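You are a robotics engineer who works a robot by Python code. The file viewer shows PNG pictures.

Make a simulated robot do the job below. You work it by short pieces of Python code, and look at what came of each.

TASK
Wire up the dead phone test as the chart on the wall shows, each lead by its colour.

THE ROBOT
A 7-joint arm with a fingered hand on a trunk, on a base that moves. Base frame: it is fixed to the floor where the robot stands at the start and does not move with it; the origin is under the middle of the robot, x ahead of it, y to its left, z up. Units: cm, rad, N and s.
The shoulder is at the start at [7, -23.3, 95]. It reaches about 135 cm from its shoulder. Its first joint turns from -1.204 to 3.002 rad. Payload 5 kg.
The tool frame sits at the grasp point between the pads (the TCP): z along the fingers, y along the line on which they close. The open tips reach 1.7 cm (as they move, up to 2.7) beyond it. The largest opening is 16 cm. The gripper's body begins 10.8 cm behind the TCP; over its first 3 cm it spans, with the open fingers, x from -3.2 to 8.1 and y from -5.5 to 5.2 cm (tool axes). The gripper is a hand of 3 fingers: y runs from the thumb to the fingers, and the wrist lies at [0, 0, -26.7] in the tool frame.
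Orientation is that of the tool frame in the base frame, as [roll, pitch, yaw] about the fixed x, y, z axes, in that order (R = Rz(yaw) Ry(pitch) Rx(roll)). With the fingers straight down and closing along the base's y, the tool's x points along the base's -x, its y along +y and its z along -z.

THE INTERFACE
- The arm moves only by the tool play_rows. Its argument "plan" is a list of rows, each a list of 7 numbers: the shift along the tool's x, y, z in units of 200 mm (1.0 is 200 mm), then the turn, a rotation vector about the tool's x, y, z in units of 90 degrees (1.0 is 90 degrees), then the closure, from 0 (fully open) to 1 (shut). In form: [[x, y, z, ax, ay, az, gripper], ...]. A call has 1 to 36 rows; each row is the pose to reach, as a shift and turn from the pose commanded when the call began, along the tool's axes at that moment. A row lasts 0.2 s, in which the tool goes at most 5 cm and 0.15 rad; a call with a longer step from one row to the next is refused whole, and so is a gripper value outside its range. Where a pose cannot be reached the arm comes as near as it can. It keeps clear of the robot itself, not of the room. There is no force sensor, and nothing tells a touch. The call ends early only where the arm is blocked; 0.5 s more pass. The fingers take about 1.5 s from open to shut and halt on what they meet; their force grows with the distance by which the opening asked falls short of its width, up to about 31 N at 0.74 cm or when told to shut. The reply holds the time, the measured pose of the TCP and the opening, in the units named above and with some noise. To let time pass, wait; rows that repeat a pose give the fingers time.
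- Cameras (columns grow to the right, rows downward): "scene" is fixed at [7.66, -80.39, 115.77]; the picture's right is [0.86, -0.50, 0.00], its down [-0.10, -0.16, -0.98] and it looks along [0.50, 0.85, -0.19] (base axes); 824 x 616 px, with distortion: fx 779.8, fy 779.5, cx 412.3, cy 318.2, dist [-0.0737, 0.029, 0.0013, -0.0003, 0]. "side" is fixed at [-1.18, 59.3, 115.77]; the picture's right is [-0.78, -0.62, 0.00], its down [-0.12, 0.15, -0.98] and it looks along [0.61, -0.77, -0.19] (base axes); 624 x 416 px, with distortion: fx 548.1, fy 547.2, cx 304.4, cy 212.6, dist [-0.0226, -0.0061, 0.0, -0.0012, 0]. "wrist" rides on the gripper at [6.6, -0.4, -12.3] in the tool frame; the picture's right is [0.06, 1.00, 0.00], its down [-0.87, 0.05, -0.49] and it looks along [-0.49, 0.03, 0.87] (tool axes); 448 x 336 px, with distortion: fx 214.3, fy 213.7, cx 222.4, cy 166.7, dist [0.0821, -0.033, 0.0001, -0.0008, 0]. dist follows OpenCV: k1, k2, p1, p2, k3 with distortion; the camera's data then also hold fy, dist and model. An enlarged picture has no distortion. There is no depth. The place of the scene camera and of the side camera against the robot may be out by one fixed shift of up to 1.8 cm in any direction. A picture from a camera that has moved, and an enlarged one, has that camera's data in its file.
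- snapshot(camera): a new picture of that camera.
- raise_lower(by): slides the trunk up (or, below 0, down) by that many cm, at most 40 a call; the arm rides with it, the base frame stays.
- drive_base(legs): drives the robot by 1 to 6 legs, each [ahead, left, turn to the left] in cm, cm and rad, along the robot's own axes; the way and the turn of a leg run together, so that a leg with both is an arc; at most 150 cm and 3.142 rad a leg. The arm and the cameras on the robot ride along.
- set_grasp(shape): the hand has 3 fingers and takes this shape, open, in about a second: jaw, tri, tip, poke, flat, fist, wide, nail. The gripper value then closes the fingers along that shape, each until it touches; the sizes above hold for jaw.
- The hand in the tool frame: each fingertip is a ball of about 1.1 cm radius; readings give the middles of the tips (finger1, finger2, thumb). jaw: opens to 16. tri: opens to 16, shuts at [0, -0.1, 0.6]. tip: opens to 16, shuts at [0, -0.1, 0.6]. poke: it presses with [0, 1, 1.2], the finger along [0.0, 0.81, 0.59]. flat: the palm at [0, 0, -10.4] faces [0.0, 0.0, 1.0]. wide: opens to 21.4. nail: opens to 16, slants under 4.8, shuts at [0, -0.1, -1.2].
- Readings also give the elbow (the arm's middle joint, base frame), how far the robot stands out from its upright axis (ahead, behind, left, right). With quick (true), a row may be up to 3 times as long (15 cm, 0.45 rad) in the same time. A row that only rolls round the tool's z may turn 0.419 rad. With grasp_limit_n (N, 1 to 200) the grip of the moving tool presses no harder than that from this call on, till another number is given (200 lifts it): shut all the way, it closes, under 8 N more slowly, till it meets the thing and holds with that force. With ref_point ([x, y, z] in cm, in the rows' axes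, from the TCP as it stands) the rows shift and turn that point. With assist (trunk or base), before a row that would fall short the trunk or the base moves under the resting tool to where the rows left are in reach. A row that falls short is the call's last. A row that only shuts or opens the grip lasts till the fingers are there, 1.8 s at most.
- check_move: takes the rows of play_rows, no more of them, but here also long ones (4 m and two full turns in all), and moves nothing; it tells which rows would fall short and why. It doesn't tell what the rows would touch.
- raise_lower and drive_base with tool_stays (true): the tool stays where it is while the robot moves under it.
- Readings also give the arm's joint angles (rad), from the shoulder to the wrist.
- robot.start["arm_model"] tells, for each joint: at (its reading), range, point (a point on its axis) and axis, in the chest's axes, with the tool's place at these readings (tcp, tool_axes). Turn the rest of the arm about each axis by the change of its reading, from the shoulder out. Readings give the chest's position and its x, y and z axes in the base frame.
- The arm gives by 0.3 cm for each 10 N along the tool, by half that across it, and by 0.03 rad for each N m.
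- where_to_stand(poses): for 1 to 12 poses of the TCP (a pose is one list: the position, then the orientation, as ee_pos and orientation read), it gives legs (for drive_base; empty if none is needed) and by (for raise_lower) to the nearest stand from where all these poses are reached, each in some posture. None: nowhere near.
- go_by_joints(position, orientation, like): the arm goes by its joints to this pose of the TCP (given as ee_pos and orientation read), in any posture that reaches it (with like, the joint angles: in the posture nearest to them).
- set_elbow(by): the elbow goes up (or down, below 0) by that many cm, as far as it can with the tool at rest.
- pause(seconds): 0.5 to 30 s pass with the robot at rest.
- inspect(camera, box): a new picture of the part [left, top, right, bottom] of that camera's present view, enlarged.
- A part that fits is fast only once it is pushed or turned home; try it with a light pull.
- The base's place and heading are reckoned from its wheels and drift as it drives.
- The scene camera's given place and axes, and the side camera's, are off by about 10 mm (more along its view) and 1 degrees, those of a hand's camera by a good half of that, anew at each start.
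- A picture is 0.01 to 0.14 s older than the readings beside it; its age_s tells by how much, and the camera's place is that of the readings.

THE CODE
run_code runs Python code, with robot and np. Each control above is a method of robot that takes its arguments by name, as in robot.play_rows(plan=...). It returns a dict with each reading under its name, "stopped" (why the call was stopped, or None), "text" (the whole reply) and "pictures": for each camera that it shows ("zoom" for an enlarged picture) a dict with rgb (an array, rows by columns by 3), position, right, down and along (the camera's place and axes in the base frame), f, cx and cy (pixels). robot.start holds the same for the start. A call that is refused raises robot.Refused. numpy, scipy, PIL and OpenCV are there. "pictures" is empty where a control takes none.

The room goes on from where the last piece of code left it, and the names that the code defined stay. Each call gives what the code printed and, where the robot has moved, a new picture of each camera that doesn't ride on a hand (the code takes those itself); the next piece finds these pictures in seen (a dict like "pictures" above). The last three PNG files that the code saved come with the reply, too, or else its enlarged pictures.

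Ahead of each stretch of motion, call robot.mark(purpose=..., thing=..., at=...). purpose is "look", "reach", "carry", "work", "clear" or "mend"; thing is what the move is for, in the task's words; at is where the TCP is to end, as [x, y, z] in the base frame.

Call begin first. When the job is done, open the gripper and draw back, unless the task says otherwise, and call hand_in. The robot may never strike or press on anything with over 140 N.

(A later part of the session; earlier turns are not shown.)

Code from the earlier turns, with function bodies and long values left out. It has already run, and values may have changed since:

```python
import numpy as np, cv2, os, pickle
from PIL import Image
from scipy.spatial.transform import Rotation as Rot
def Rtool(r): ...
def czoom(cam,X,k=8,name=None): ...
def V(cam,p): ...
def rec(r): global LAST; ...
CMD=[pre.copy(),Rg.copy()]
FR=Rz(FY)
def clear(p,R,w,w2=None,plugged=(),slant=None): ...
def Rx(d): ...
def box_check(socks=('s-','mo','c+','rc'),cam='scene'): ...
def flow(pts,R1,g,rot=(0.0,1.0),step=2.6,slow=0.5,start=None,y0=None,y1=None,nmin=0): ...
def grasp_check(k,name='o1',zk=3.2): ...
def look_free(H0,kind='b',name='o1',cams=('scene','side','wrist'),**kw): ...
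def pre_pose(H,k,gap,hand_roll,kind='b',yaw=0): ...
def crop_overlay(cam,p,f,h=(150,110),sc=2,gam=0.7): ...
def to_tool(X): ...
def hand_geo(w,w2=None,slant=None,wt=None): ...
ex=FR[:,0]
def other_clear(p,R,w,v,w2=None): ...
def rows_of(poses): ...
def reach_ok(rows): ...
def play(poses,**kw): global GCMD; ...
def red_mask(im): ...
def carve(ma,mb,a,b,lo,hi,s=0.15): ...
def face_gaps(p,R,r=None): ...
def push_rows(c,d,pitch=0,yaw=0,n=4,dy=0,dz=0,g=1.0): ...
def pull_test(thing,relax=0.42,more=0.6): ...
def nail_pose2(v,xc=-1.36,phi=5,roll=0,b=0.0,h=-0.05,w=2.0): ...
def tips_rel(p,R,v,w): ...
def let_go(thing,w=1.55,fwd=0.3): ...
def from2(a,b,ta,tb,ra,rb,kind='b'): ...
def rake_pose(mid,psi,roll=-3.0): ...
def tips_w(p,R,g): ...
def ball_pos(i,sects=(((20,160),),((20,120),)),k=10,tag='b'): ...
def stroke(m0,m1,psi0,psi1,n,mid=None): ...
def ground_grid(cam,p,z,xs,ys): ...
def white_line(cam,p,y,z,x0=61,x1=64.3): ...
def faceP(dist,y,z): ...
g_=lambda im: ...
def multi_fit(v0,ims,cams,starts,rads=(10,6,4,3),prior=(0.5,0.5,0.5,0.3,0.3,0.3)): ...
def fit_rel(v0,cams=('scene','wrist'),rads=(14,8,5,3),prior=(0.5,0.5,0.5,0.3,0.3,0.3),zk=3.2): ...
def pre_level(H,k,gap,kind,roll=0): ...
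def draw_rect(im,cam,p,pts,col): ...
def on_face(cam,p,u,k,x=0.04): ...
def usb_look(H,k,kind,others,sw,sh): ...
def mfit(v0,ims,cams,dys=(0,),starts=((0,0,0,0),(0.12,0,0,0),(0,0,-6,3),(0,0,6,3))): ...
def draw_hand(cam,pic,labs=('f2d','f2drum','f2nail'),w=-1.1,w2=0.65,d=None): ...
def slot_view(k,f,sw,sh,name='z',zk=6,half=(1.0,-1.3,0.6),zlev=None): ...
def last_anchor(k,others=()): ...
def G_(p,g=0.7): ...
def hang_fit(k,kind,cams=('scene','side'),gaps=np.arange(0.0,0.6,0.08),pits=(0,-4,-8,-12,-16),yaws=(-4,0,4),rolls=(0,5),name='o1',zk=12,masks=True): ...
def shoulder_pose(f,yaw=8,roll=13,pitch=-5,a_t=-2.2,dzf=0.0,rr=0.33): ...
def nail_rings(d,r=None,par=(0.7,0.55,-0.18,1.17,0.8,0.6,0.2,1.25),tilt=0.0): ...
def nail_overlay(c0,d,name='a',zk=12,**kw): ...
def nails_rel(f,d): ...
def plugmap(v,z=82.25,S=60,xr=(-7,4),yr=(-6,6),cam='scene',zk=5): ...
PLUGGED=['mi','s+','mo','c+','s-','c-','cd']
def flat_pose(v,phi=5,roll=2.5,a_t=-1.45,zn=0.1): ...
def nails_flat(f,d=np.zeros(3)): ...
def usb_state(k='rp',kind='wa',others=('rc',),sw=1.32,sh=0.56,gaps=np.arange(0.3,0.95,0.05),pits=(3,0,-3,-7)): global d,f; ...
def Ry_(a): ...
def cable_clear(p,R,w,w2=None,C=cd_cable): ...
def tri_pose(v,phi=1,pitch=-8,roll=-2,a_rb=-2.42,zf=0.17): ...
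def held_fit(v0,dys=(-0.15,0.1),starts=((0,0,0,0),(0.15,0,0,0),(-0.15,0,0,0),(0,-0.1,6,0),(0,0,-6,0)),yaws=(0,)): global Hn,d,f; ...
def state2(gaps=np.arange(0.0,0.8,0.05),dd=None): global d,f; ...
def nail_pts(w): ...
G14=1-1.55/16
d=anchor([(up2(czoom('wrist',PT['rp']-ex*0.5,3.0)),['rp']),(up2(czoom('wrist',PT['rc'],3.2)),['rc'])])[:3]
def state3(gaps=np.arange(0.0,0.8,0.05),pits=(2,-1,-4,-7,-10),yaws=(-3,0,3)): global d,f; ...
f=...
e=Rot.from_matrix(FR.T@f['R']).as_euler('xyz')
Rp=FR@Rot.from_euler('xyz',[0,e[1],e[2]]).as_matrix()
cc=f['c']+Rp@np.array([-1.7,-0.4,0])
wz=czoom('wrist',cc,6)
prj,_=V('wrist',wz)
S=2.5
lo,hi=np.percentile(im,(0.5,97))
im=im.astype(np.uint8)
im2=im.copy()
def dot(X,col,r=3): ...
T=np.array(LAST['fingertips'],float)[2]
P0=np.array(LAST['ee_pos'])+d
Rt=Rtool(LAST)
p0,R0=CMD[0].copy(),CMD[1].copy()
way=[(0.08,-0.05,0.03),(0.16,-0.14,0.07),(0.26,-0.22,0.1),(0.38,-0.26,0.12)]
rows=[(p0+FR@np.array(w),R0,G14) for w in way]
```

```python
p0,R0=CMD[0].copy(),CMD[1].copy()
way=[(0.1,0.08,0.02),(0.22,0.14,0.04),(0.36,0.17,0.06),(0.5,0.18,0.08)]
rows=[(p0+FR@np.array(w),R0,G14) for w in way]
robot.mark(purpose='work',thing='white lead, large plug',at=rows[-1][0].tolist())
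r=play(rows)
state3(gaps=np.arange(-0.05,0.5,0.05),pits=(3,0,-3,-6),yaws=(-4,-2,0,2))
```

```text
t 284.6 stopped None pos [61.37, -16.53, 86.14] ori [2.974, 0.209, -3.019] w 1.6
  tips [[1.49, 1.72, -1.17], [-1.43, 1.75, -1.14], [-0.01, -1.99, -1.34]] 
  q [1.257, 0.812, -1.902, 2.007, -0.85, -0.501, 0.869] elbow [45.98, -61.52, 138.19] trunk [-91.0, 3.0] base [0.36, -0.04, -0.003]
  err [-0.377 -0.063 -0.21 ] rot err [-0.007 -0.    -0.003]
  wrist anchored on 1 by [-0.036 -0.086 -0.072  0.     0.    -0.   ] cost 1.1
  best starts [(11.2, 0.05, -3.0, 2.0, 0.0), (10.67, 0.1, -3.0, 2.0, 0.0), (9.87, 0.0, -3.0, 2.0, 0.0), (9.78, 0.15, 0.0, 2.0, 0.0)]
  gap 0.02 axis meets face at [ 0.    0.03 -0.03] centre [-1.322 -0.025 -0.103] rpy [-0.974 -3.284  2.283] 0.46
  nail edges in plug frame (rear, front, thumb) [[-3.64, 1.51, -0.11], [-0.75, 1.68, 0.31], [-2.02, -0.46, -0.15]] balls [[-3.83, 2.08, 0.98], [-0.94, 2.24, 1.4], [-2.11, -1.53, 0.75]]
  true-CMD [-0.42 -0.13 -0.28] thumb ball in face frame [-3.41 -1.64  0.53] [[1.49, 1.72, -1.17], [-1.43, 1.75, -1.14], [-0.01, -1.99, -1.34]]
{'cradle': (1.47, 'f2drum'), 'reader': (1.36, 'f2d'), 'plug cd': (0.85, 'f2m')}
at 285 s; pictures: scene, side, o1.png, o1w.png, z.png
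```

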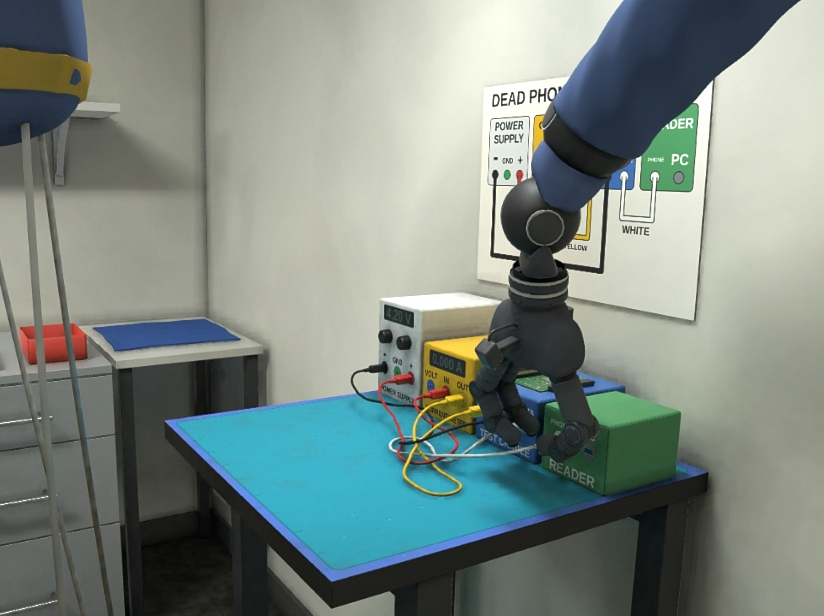

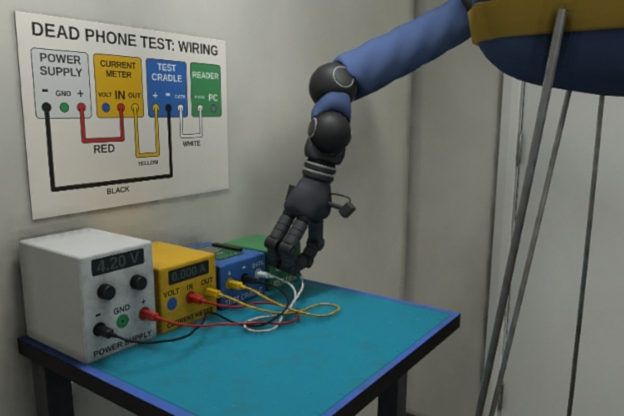

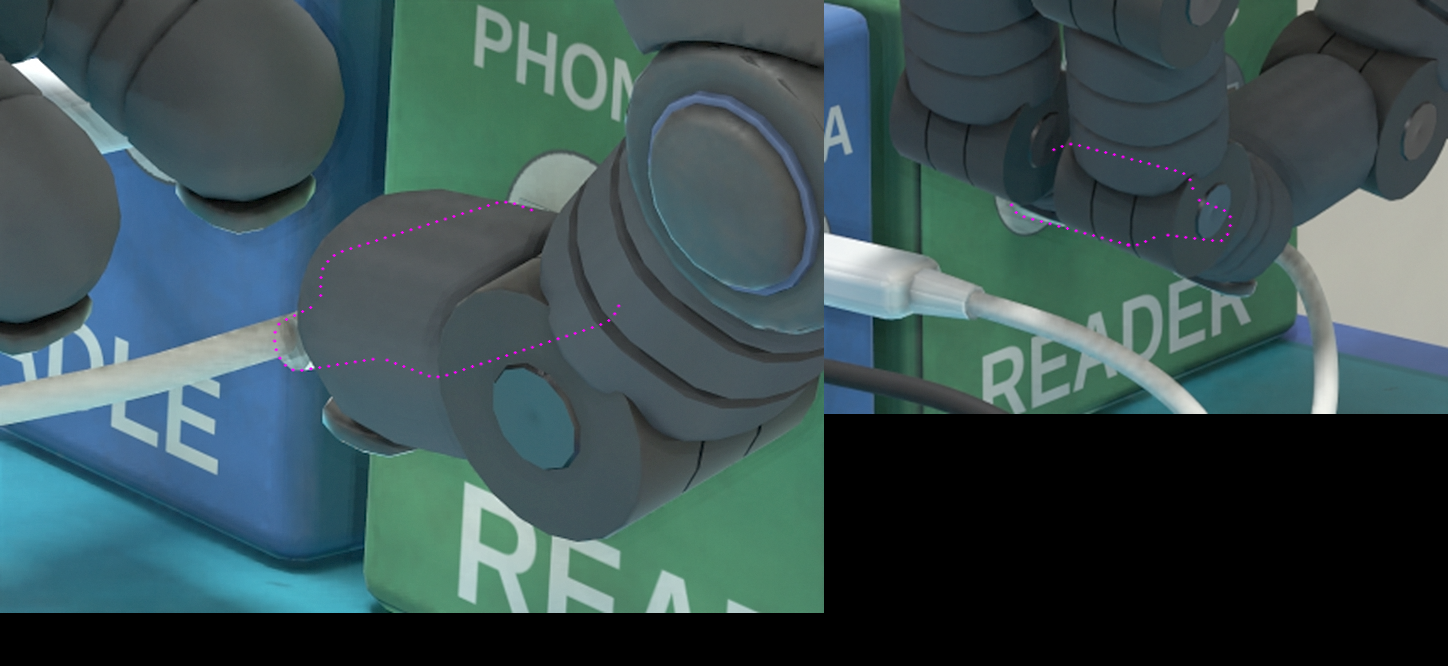

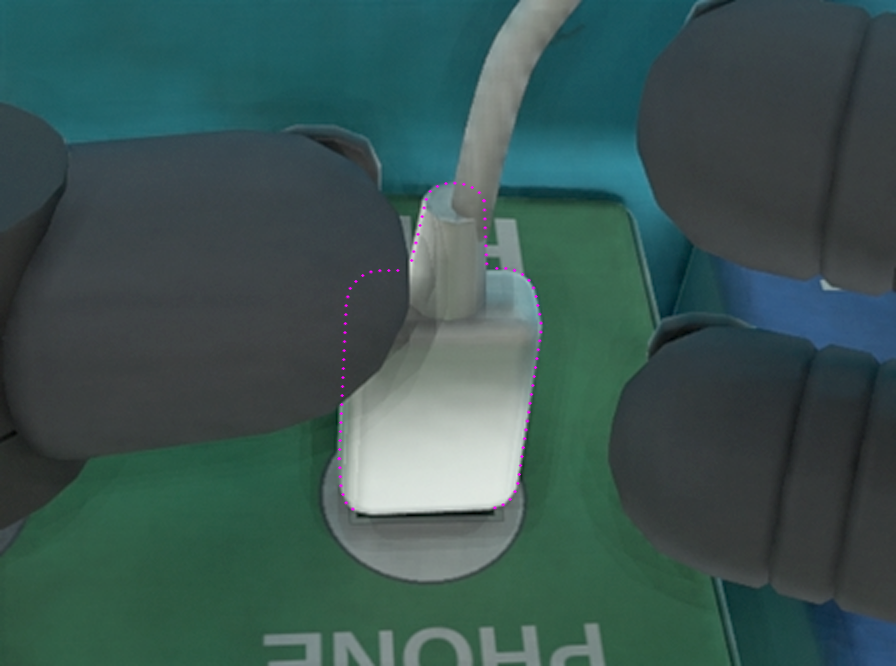

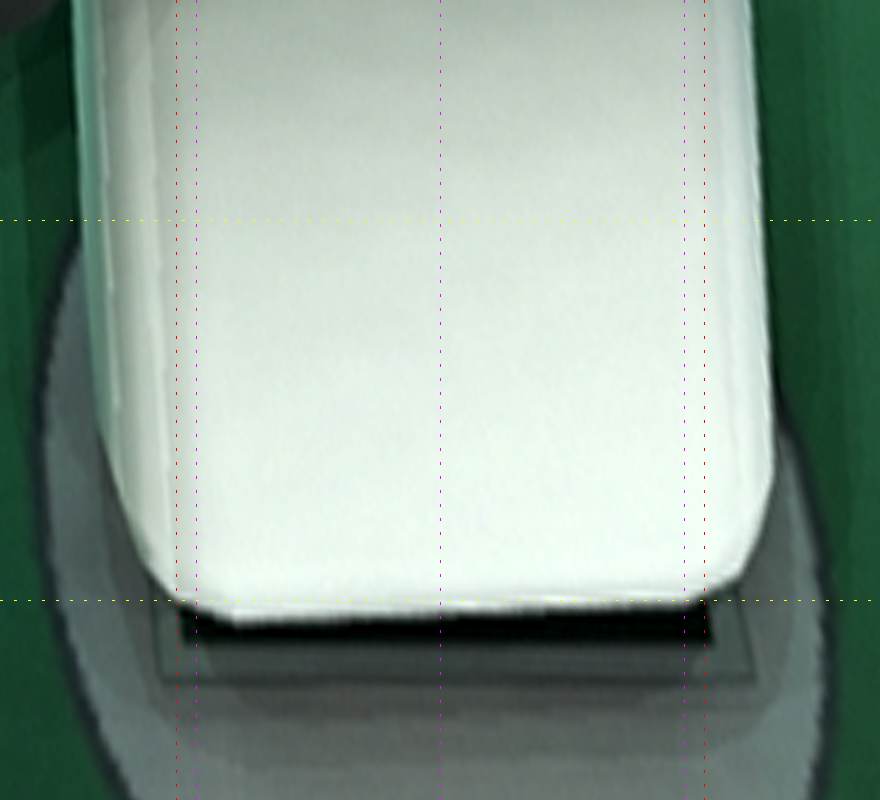

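```python
p0,R0=CMD[0].copy(),CMD[1].copy()
way=[(0.08,0.03,0.08),(0.18,0.06,0.16),(0.3,0.08,0.22)]
rows=[(p0+FR@np.array(w),R0,G14) for w in way]
robot.mark(purpose='work',thing='white lead, large plug',at=rows[-1][0].tolist())
r=play(rows)
state3(gaps=np.arange(-0.1,0.2,0.04),pits=(3,1,-1,-3),yaws=(-2,0,2))
box_check()
```

```text
t 285.6 stopped None pos [61.36, -16.54, 86.27] ori [2.973, 0.206, -3.023] w 1.57
  tips [[1.49, 1.72, -1.17], [-1.43, 1.75, -1.14], [-0.01, -1.99, -1.34]] 
  q [1.258, 0.812, -1.901, 2.007, -0.855, -0.497, 0.873] elbow [45.79, -61.67, 138.27] trunk [-91.0, 3.0] base [0.35, -0.04, -0.003]
  err [-0.684 -0.164 -0.3  ] rot err [-0.006  0.003 -0.007]
  wrist anchored on 1 by [ 0.001 -0.042 -0.01   0.     0.    -0.   ] cost 0.15
  best starts [(10.01, 0.02, 3.0, 0.0, 0.0), (9.71, 0.06, 3.0, 0.0, 0.0), (9.55, 0.1, 3.0, 0.0, 0.0), (9.5, -0.02, 3.0, 0.0, 0.0)]
  gap -0.03 axis meets face at [0.   0.04 0.02] centre [-1.267  0.037  0.041] rpy [-1.014  1.116  0.202] 0.5
  nail edges in plug frame (rear, front, thumb) [[-3.7, 1.36, -0.33], [-0.86, 1.62, 0.3], [-2.02, -0.56, -0.26]] balls [[-3.99, 1.91, 0.74], [-1.15, 2.17, 1.37], [-2.14, -1.64, 0.64]]
  true-CMD [-0.69 -0.18 -0.31] thumb ball in face frame [-3.39 -1.61  0.72] [[1.49, 1.72, -1.17], [-1.43, 1.75, -1.14], [-0.01, -1.99, -1.34]]
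{'cradle': (1.43, 'f2drum'), 'reader': (1.32, 'f2d'), 'plug cd': (1.01, 'f2m')}
   s- [ 0.1 -0.5]   mo [0.1 2.9]   c+ None   rc [-0.6  0.4]
at 286 s; pictures: scene, side, o1.png, o1w.png, z.png
```

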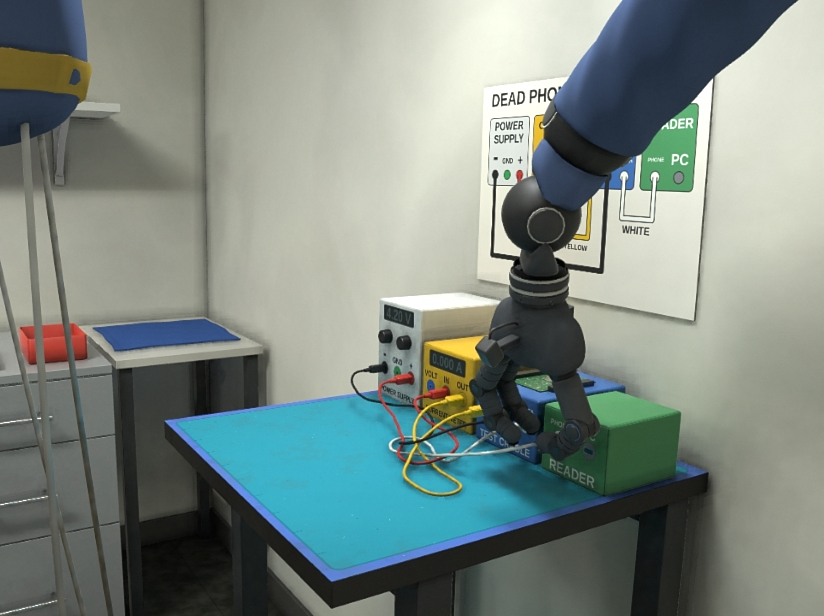

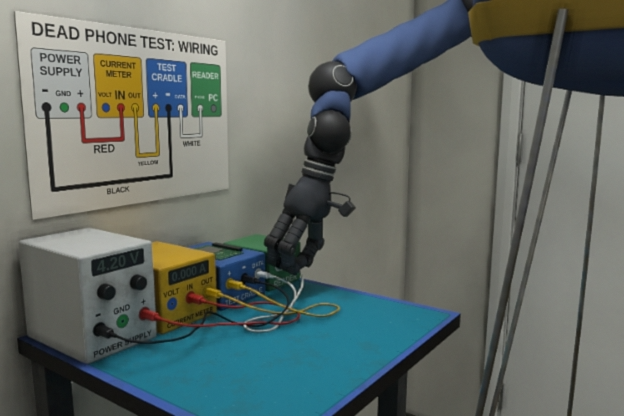

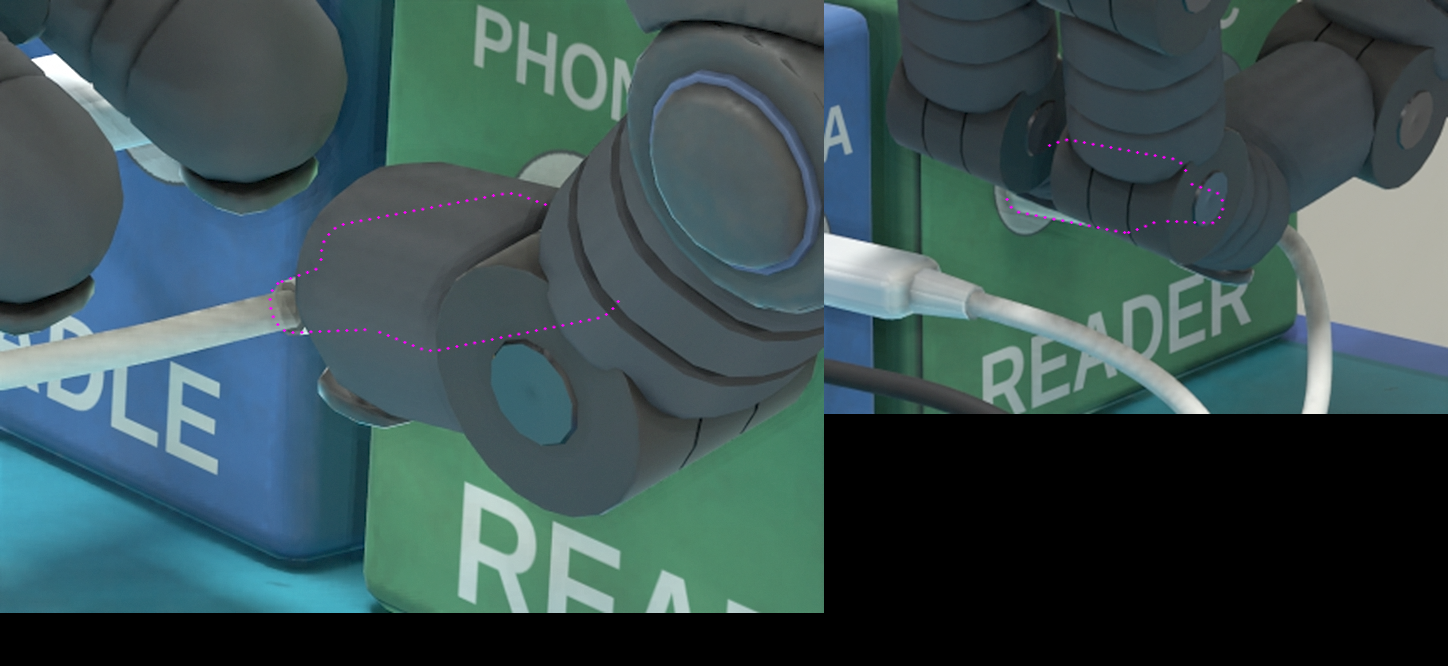

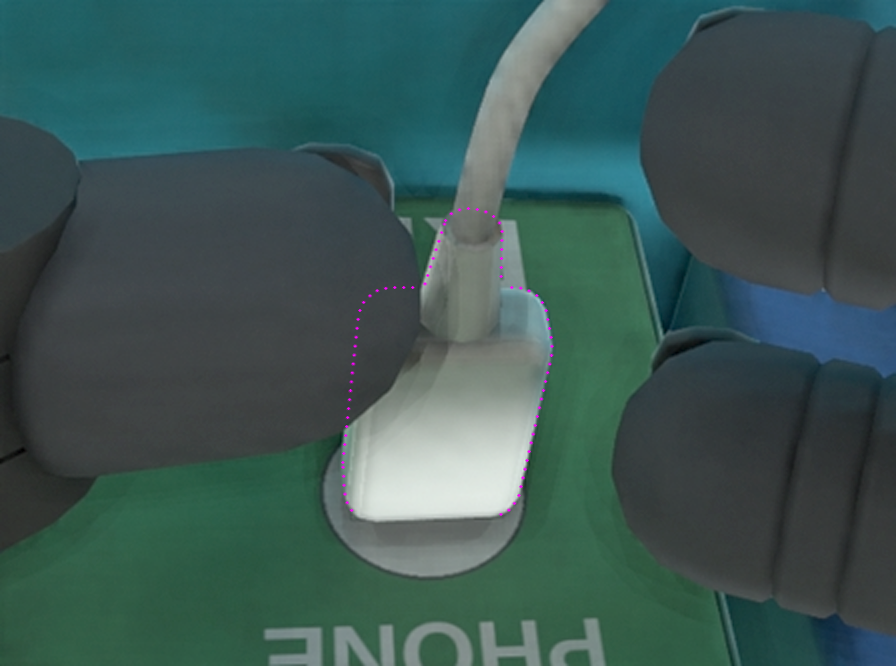

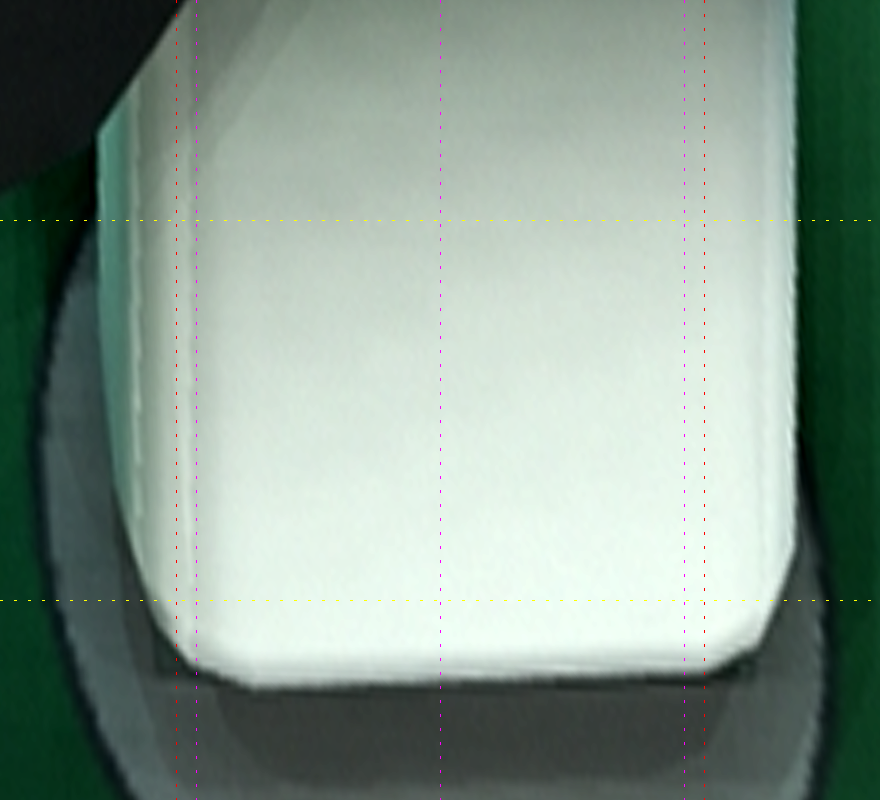

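```python
if 'rp' not in PLUGGED: PLUGGED.append('rp')
f_home=dict(f)
p0,R0=CMD[0].copy(),CMD[1].copy()
rl=np.array([-0.69,-0.2,-0.26])
way=[rl*0.5,rl+(-0.05,-0.05,0),rl+(-0.1,-0.3,0.0),rl+(0.0,-0.54,0.02),rl+(0.25,-0.6,0.03),rl+(0.55,-0.6,0.03),rl+(0.8,-0.6,0.03)]
rows=[(p0+FR@np.array(w),R0,G14) for w in way]
ft=np.array(LAST['fingertips']);w1,w2=2*(ft[0,1]-1.1),2*(ft[1,1]-1.1)
print(clear(rows[-1][0],R0,w1,w2,PLUGGED[:-1]),cable_clear(rows[-1][0],R0,w1,w2))
robot.mark(purpose='reach',thing='white lead, large plug',at=rows[-1][0].tolist())
r=play(rows)
state3(gaps=np.arange(-0.1,0.2,0.04),pits=(3,1,-1,-3),yaws=(-2,0,2))
```

```text
{'cradle': (0.67, 'f2drum'), 'reader': (0.54, 'f2d'), 'plug cd': (1.36, 'f2drum')} (1.97, 'f1drum')
t 287.5 stopped None pos [62.18, -16.87, 86.29] ori [2.971, 0.213, -3.017] w 1.52
  tips [[1.49, 1.72, -1.17], [-1.43, 1.75, -1.14], [-0.04, -1.91, -1.46]] 
  q [1.257, 0.822, -1.892, 1.998, -0.848, -0.489, 0.846] elbow [45.59, -62.06, 138.24] trunk [-91.0, 3.0] base [0.36, -0.04, -0.003]
  err [-0.003  0.301 -0.05 ] rot err [-0.003 -0.004 -0.   ]
  wrist anchored on 1 by [ 0.014 -0.154 -0.03   0.     0.    -0.   ] cost 1.96
  best starts [(11.03, -0.1, -1.0, -2.0, 0.0), (10.34, -0.06, -1.0, -2.0, 0.0), (10.14, -0.02, 1.0, 0.0, 0.0), (9.98, 0.02, 1.0, 0.0, 0.0)]
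  gap -0.04 axis meets face at [0.   0.04 0.04] centre [-1.258  0.042  0.024] rpy [-2.877 -0.578 -0.288] 0.46
  nail edges in plug frame (rear, front, thumb) [[-2.91, 0.84, -0.22], [-0.06, 1.14, 0.34], [-1.21, -0.99, -0.05]] balls [[-3.19, 1.39, 0.86], [-0.34, 1.69, 1.42], [-1.29, -2.07, 0.84]]
  true-CMD [ 0.02  0.15 -0.08] thumb ball in face frame [-2.57 -2.03  0.85] [[1.49, 1.72, -1.17], [-1.43, 1.75, -1.14], [-0.04, -1.91, -1.46]]
{'cradle': (0.65, 'f2drum'), 'reader': (0.53, 'f2d'), 'plug cd': (1.19, 'f2drum'), 'plug rp': (0.18, 'td')}
at 287 s; pictures: scene, side, o1.png, o1w.png, z.png
```

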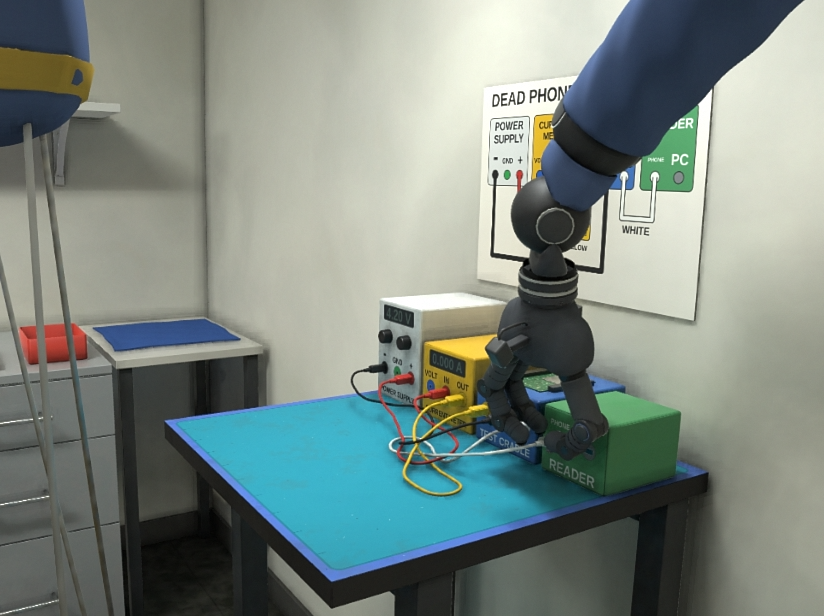

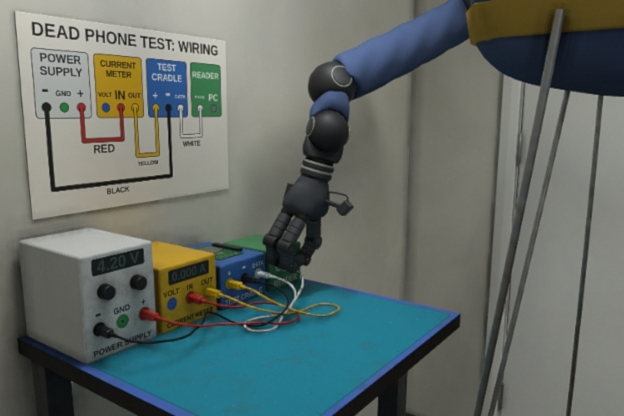

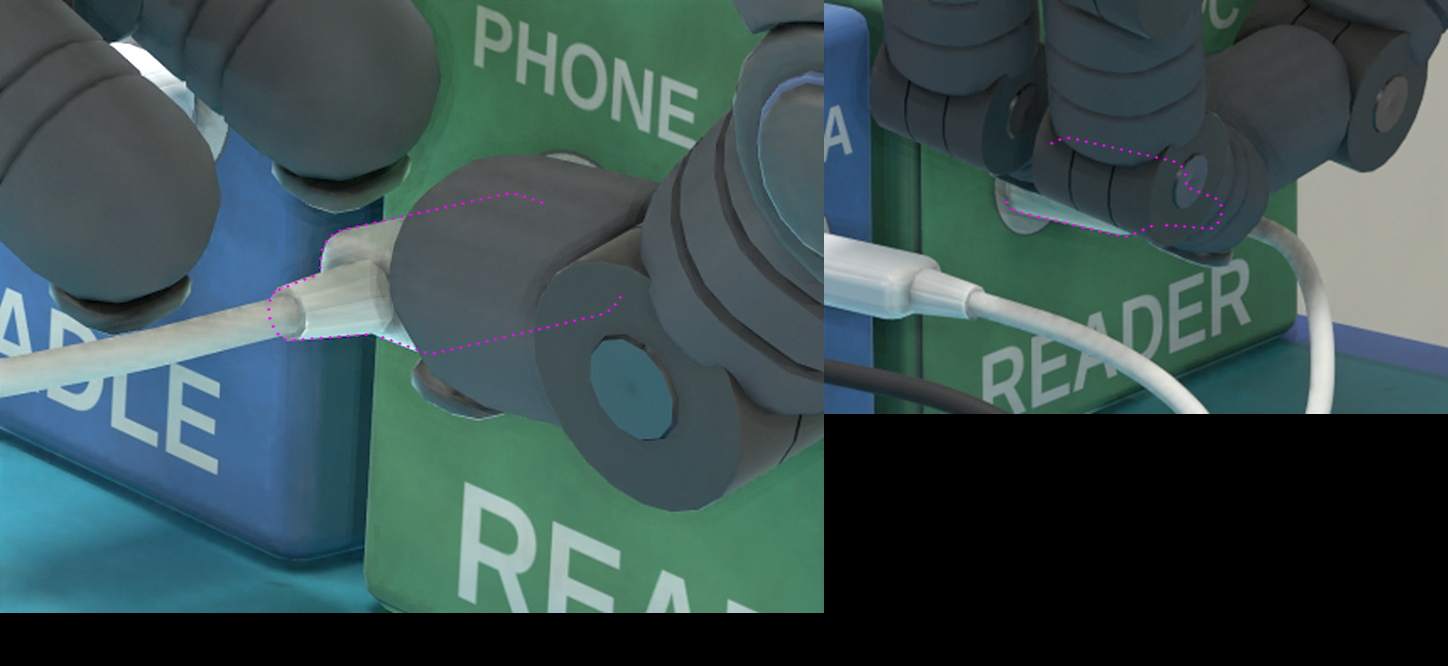

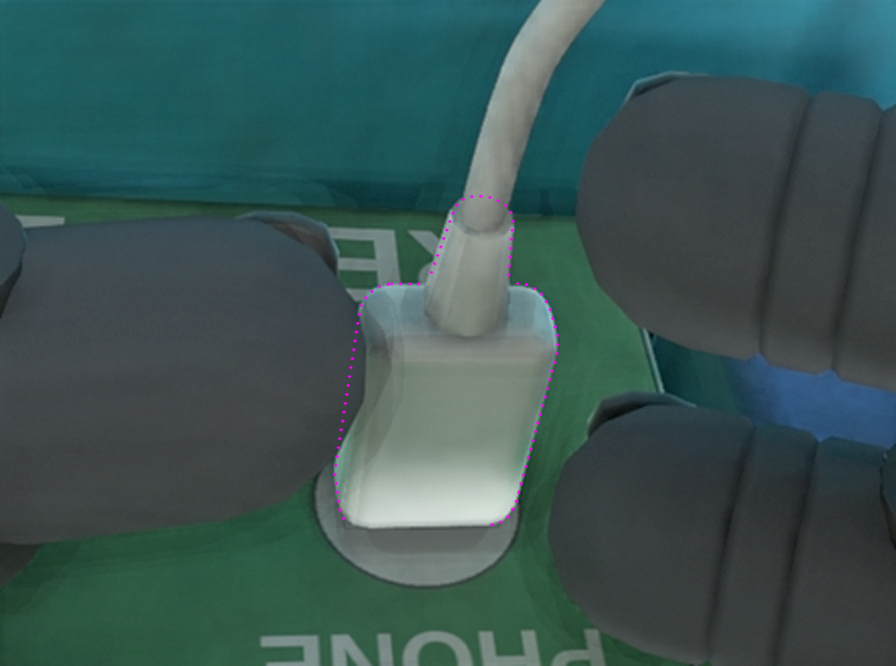

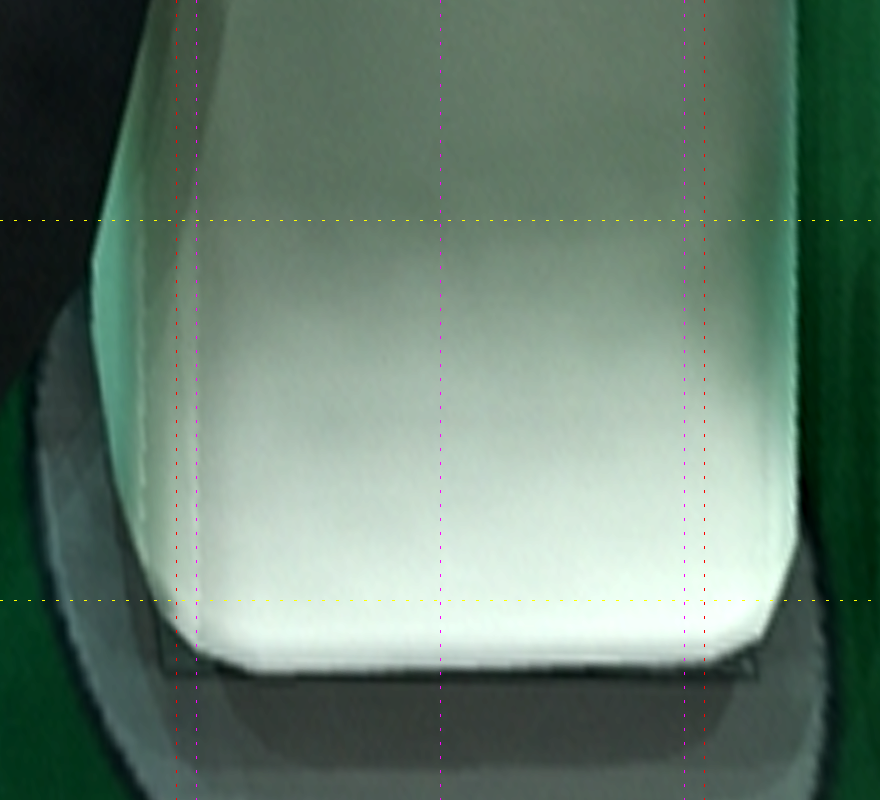

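```python
p0,R0=CMD[0].copy(),CMD[1].copy()
p1=p0+FR@np.array([0,-0.05,-0.05])
rows=[(p0,R0,1.0)]+[(p1-ex*s,R0,1.0) for s in (0.12,0.3,0.45,0.55)]
robot.mark(purpose='work',thing='white lead, large plug',at=rows[-1][0].tolist())
r=play(rows,grasp_limit_n=4)
state3(gaps=np.arange(-0.1,0.6,0.05),pits=(3,1,-1,-3),yaws=(-2,0,2))
```

```text
t 289.2 stopped None pos [61.85, -17.06, 86.27] ori [2.971, 0.214, -3.02] w 0.42
  tips [[1.59, 0.81, -1.12], [-1.44, 1.48, -1.18], [0.09, -1.69, -1.34]] 
  q [1.253, 0.827, -1.892, 2.007, -0.848, -0.497, 0.85] elbow [45.27, -62.43, 138.36] trunk [-91.0, 3.0] base [0.36, -0.04, -0.003]
  err [ 0.215  0.182 -0.02 ] rot err [-0.003 -0.005 -0.003]
  wrist anchored on 1 by [-0.037 -0.089 -0.076  0.     0.    -0.   ] cost 1.2
  best starts [(12.49, 0.0, -3.0, 2.0, 0.0), (12.35, 0.05, -3.0, 2.0, 0.0), (11.53, 0.1, -3.0, 2.0, 0.0), (11.37, -0.05, -3.0, 2.0, 0.0)]
  gap 0.01 axis meets face at [0.   0.03 0.  ] centre [-1.302 -0.018 -0.077] rpy [-2.461 -3.452  1.976] 0.45
  nail edges in plug frame (rear, front, thumb) [[-3.24, 0.03, -0.25], [-0.31, 0.83, 0.39], [-1.72, -0.75, -0.04]] balls [[-3.44, 0.59, 0.85], [-0.51, 1.39, 1.48], [-1.8, -1.83, 0.86]]
  true-CMD [ 0.18  0.09 -0.1 ] thumb ball in face frame [-3.09 -1.91  0.68] [[1.59, 0.81, -1.12], [-1.44, 1.48, -1.18], [0.09, -1.69, -1.34]]
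{'cradle': (1.03, 'f2drum'), 'reader': (0.88, 'f2d'), 'plug cd': (1.37, 'f2m'), 'plug rp': (-0.6, 'f1d')}
at 289 s; pictures: scene, side, o1.png, o1w.png, z.png
```

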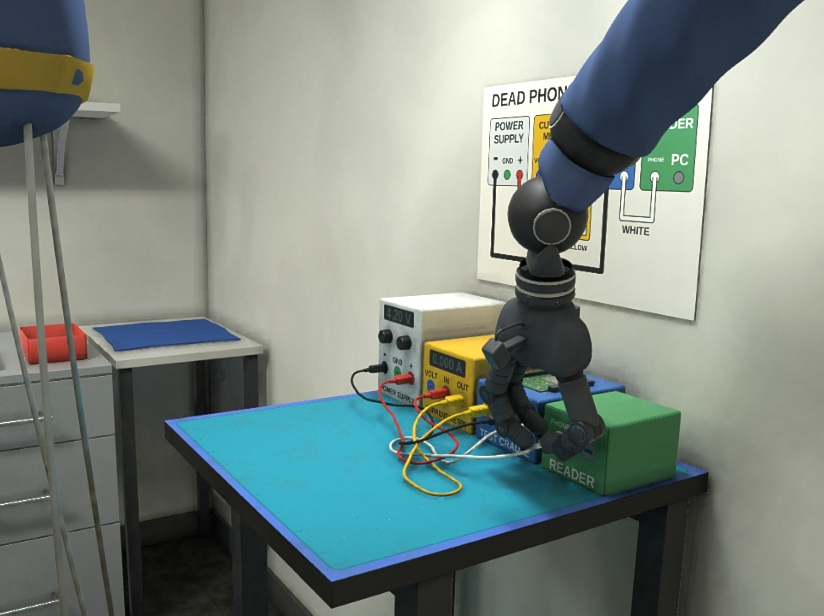

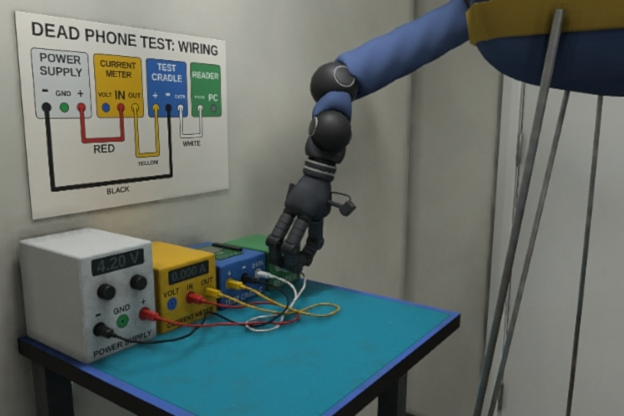

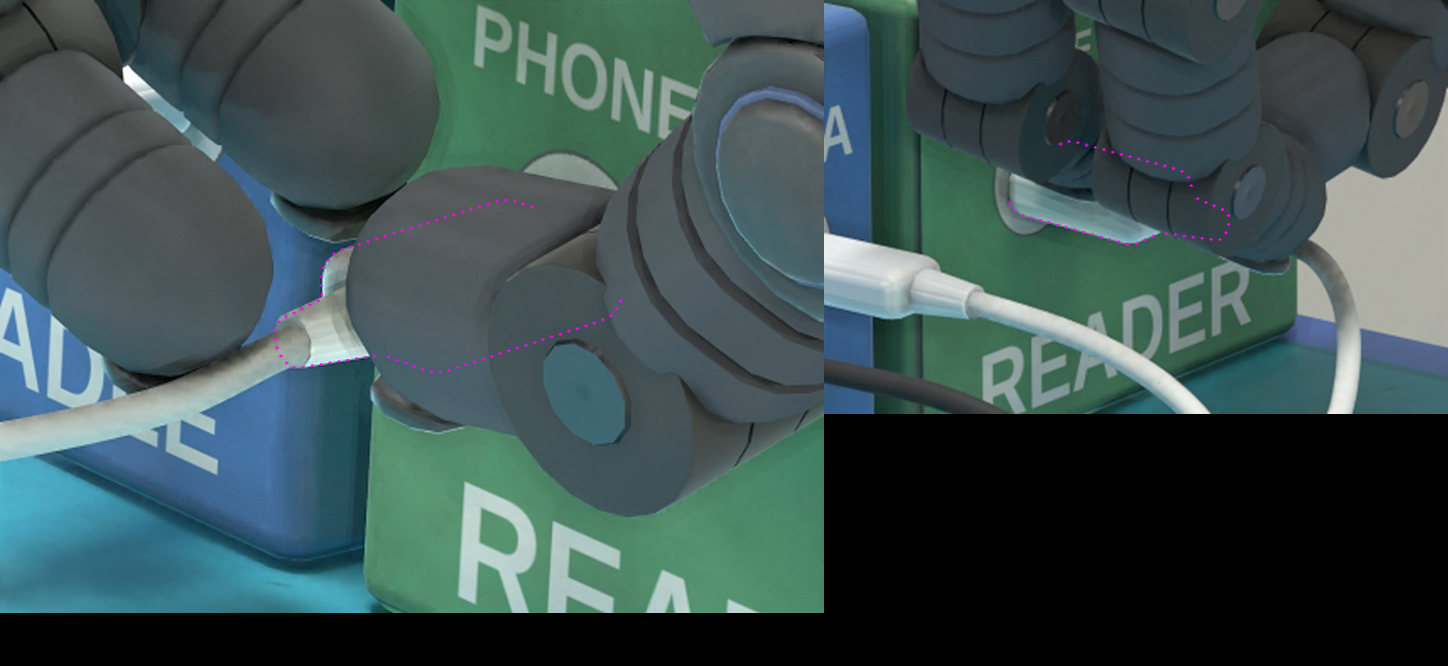

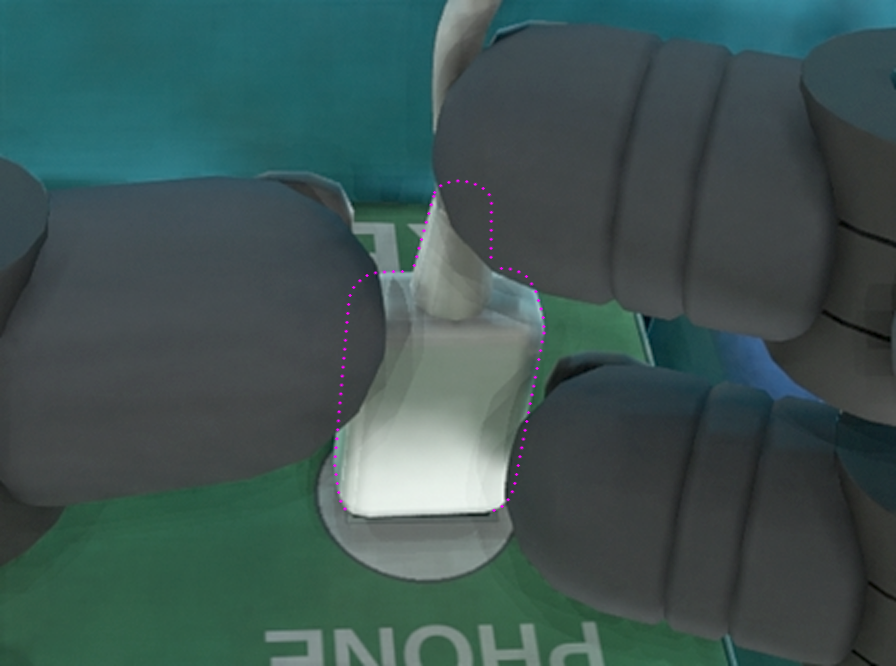

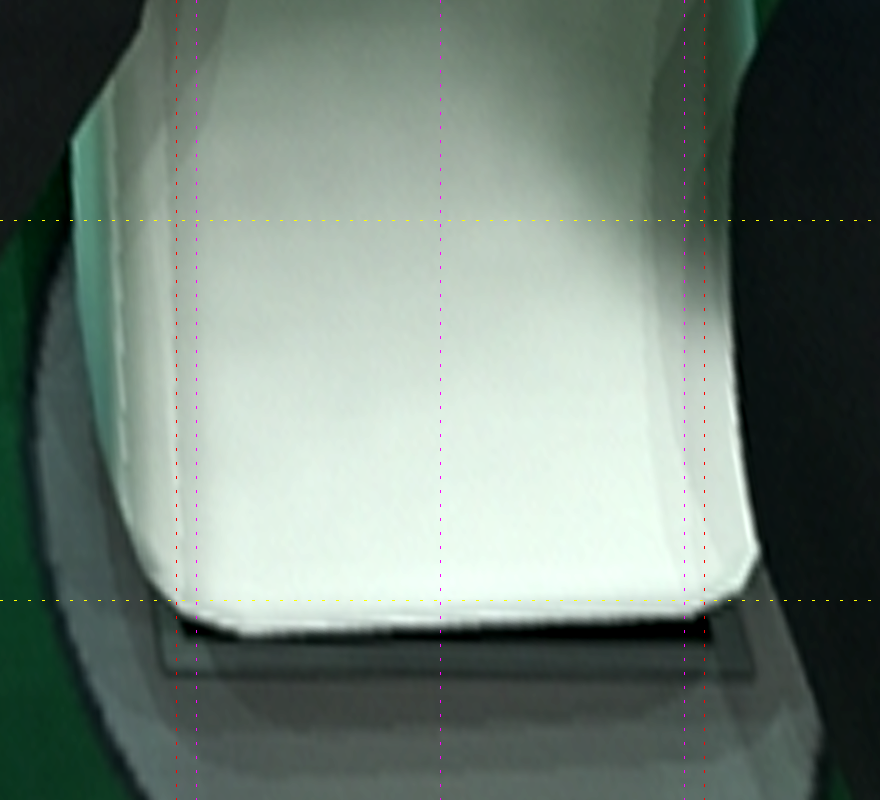

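```python
p0,R0=CMD[0].copy(),CMD[1].copy()
G18=1-1.9/16
print(clear(p0,R0,1.6,1.6,PLUGGED[:-1]),cable_clear(p0,R0,1.6,1.6))
rows=[(p0,R0,G18)]
robot.mark(purpose='clear',thing='white lead, large plug',at=p0.tolist())
r=play(rows,grasp_limit_n=30)
state3(gaps=np.arange(-0.1,0.3,0.04),pits=(1,-1,-3),yaws=(-2,0,2))
```

```text
{'cradle': (1.23, 'f2drum'), 'reader': (1.11, 'f2d'), 'plug cd': (1.32, 'f2m')} (1.94, 'f2drum')
t 290.1 stopped None pos [61.64, -16.96, 86.31] ori [2.97, 0.213, -3.015] w 1.68
  tips [[1.48, 2.07, -1.11], [-1.45, 2.06, -1.15], [-0.03, -2.18, -1.3]] 
  q [1.253, 0.827, -1.894, 2.009, -0.848, -0.496, 0.848] elbow [45.13, -62.25, 138.54] trunk [-91.0, 3.0] base [0.36, -0.04, -0.003]
  err [0.005 0.282 0.02 ] rot err [-0.002 -0.004  0.002]
  wrist anchored on 1 by [-0.044 -0.196 -0.123  0.     0.    -0.   ] cost 4.42
  best starts [(11.42, -0.02, -3.0, 0.0, 0.0), (11.01, 0.02, -3.0, 0.0, 0.0), (10.83, -0.06, -3.0, 0.0, 0.0), (9.53, 0.06, -3.0, 0.0, 0.0)]
  gap 0.01 axis meets face at [0.   0.02 0.01] centre [-1.304 -0.01  -0.067] rpy [-2.592 -3.373  1.307] 0.49
  nail edges in plug frame (rear, front, thumb) [[-3.46, 1.23, -0.03], [-0.58, 1.4, 0.46], [-1.75, -1.24, -0.15]] balls [[-3.67, 1.78, 1.06], [-0.79, 1.96, 1.55], [-1.82, -2.32, 0.75]]
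  true-CMD [-0.04  0.09 -0.1 ] thumb ball in face frame [-3.11 -2.37  0.57] [[1.48, 2.07, -1.11], [-1.45, 2.06, -1.15], [-0.03, -2.18, -1.3]]
{'cradle': (1.3, 'f2drum'), 'reader': (1.17, 'f2d'), 'plug cd': (1.12, 'f2m'), 'plug rp': (0.52, 'f2d')}
at 290 s; pictures: scene, side, o1.png, o1w.png, z.png
```

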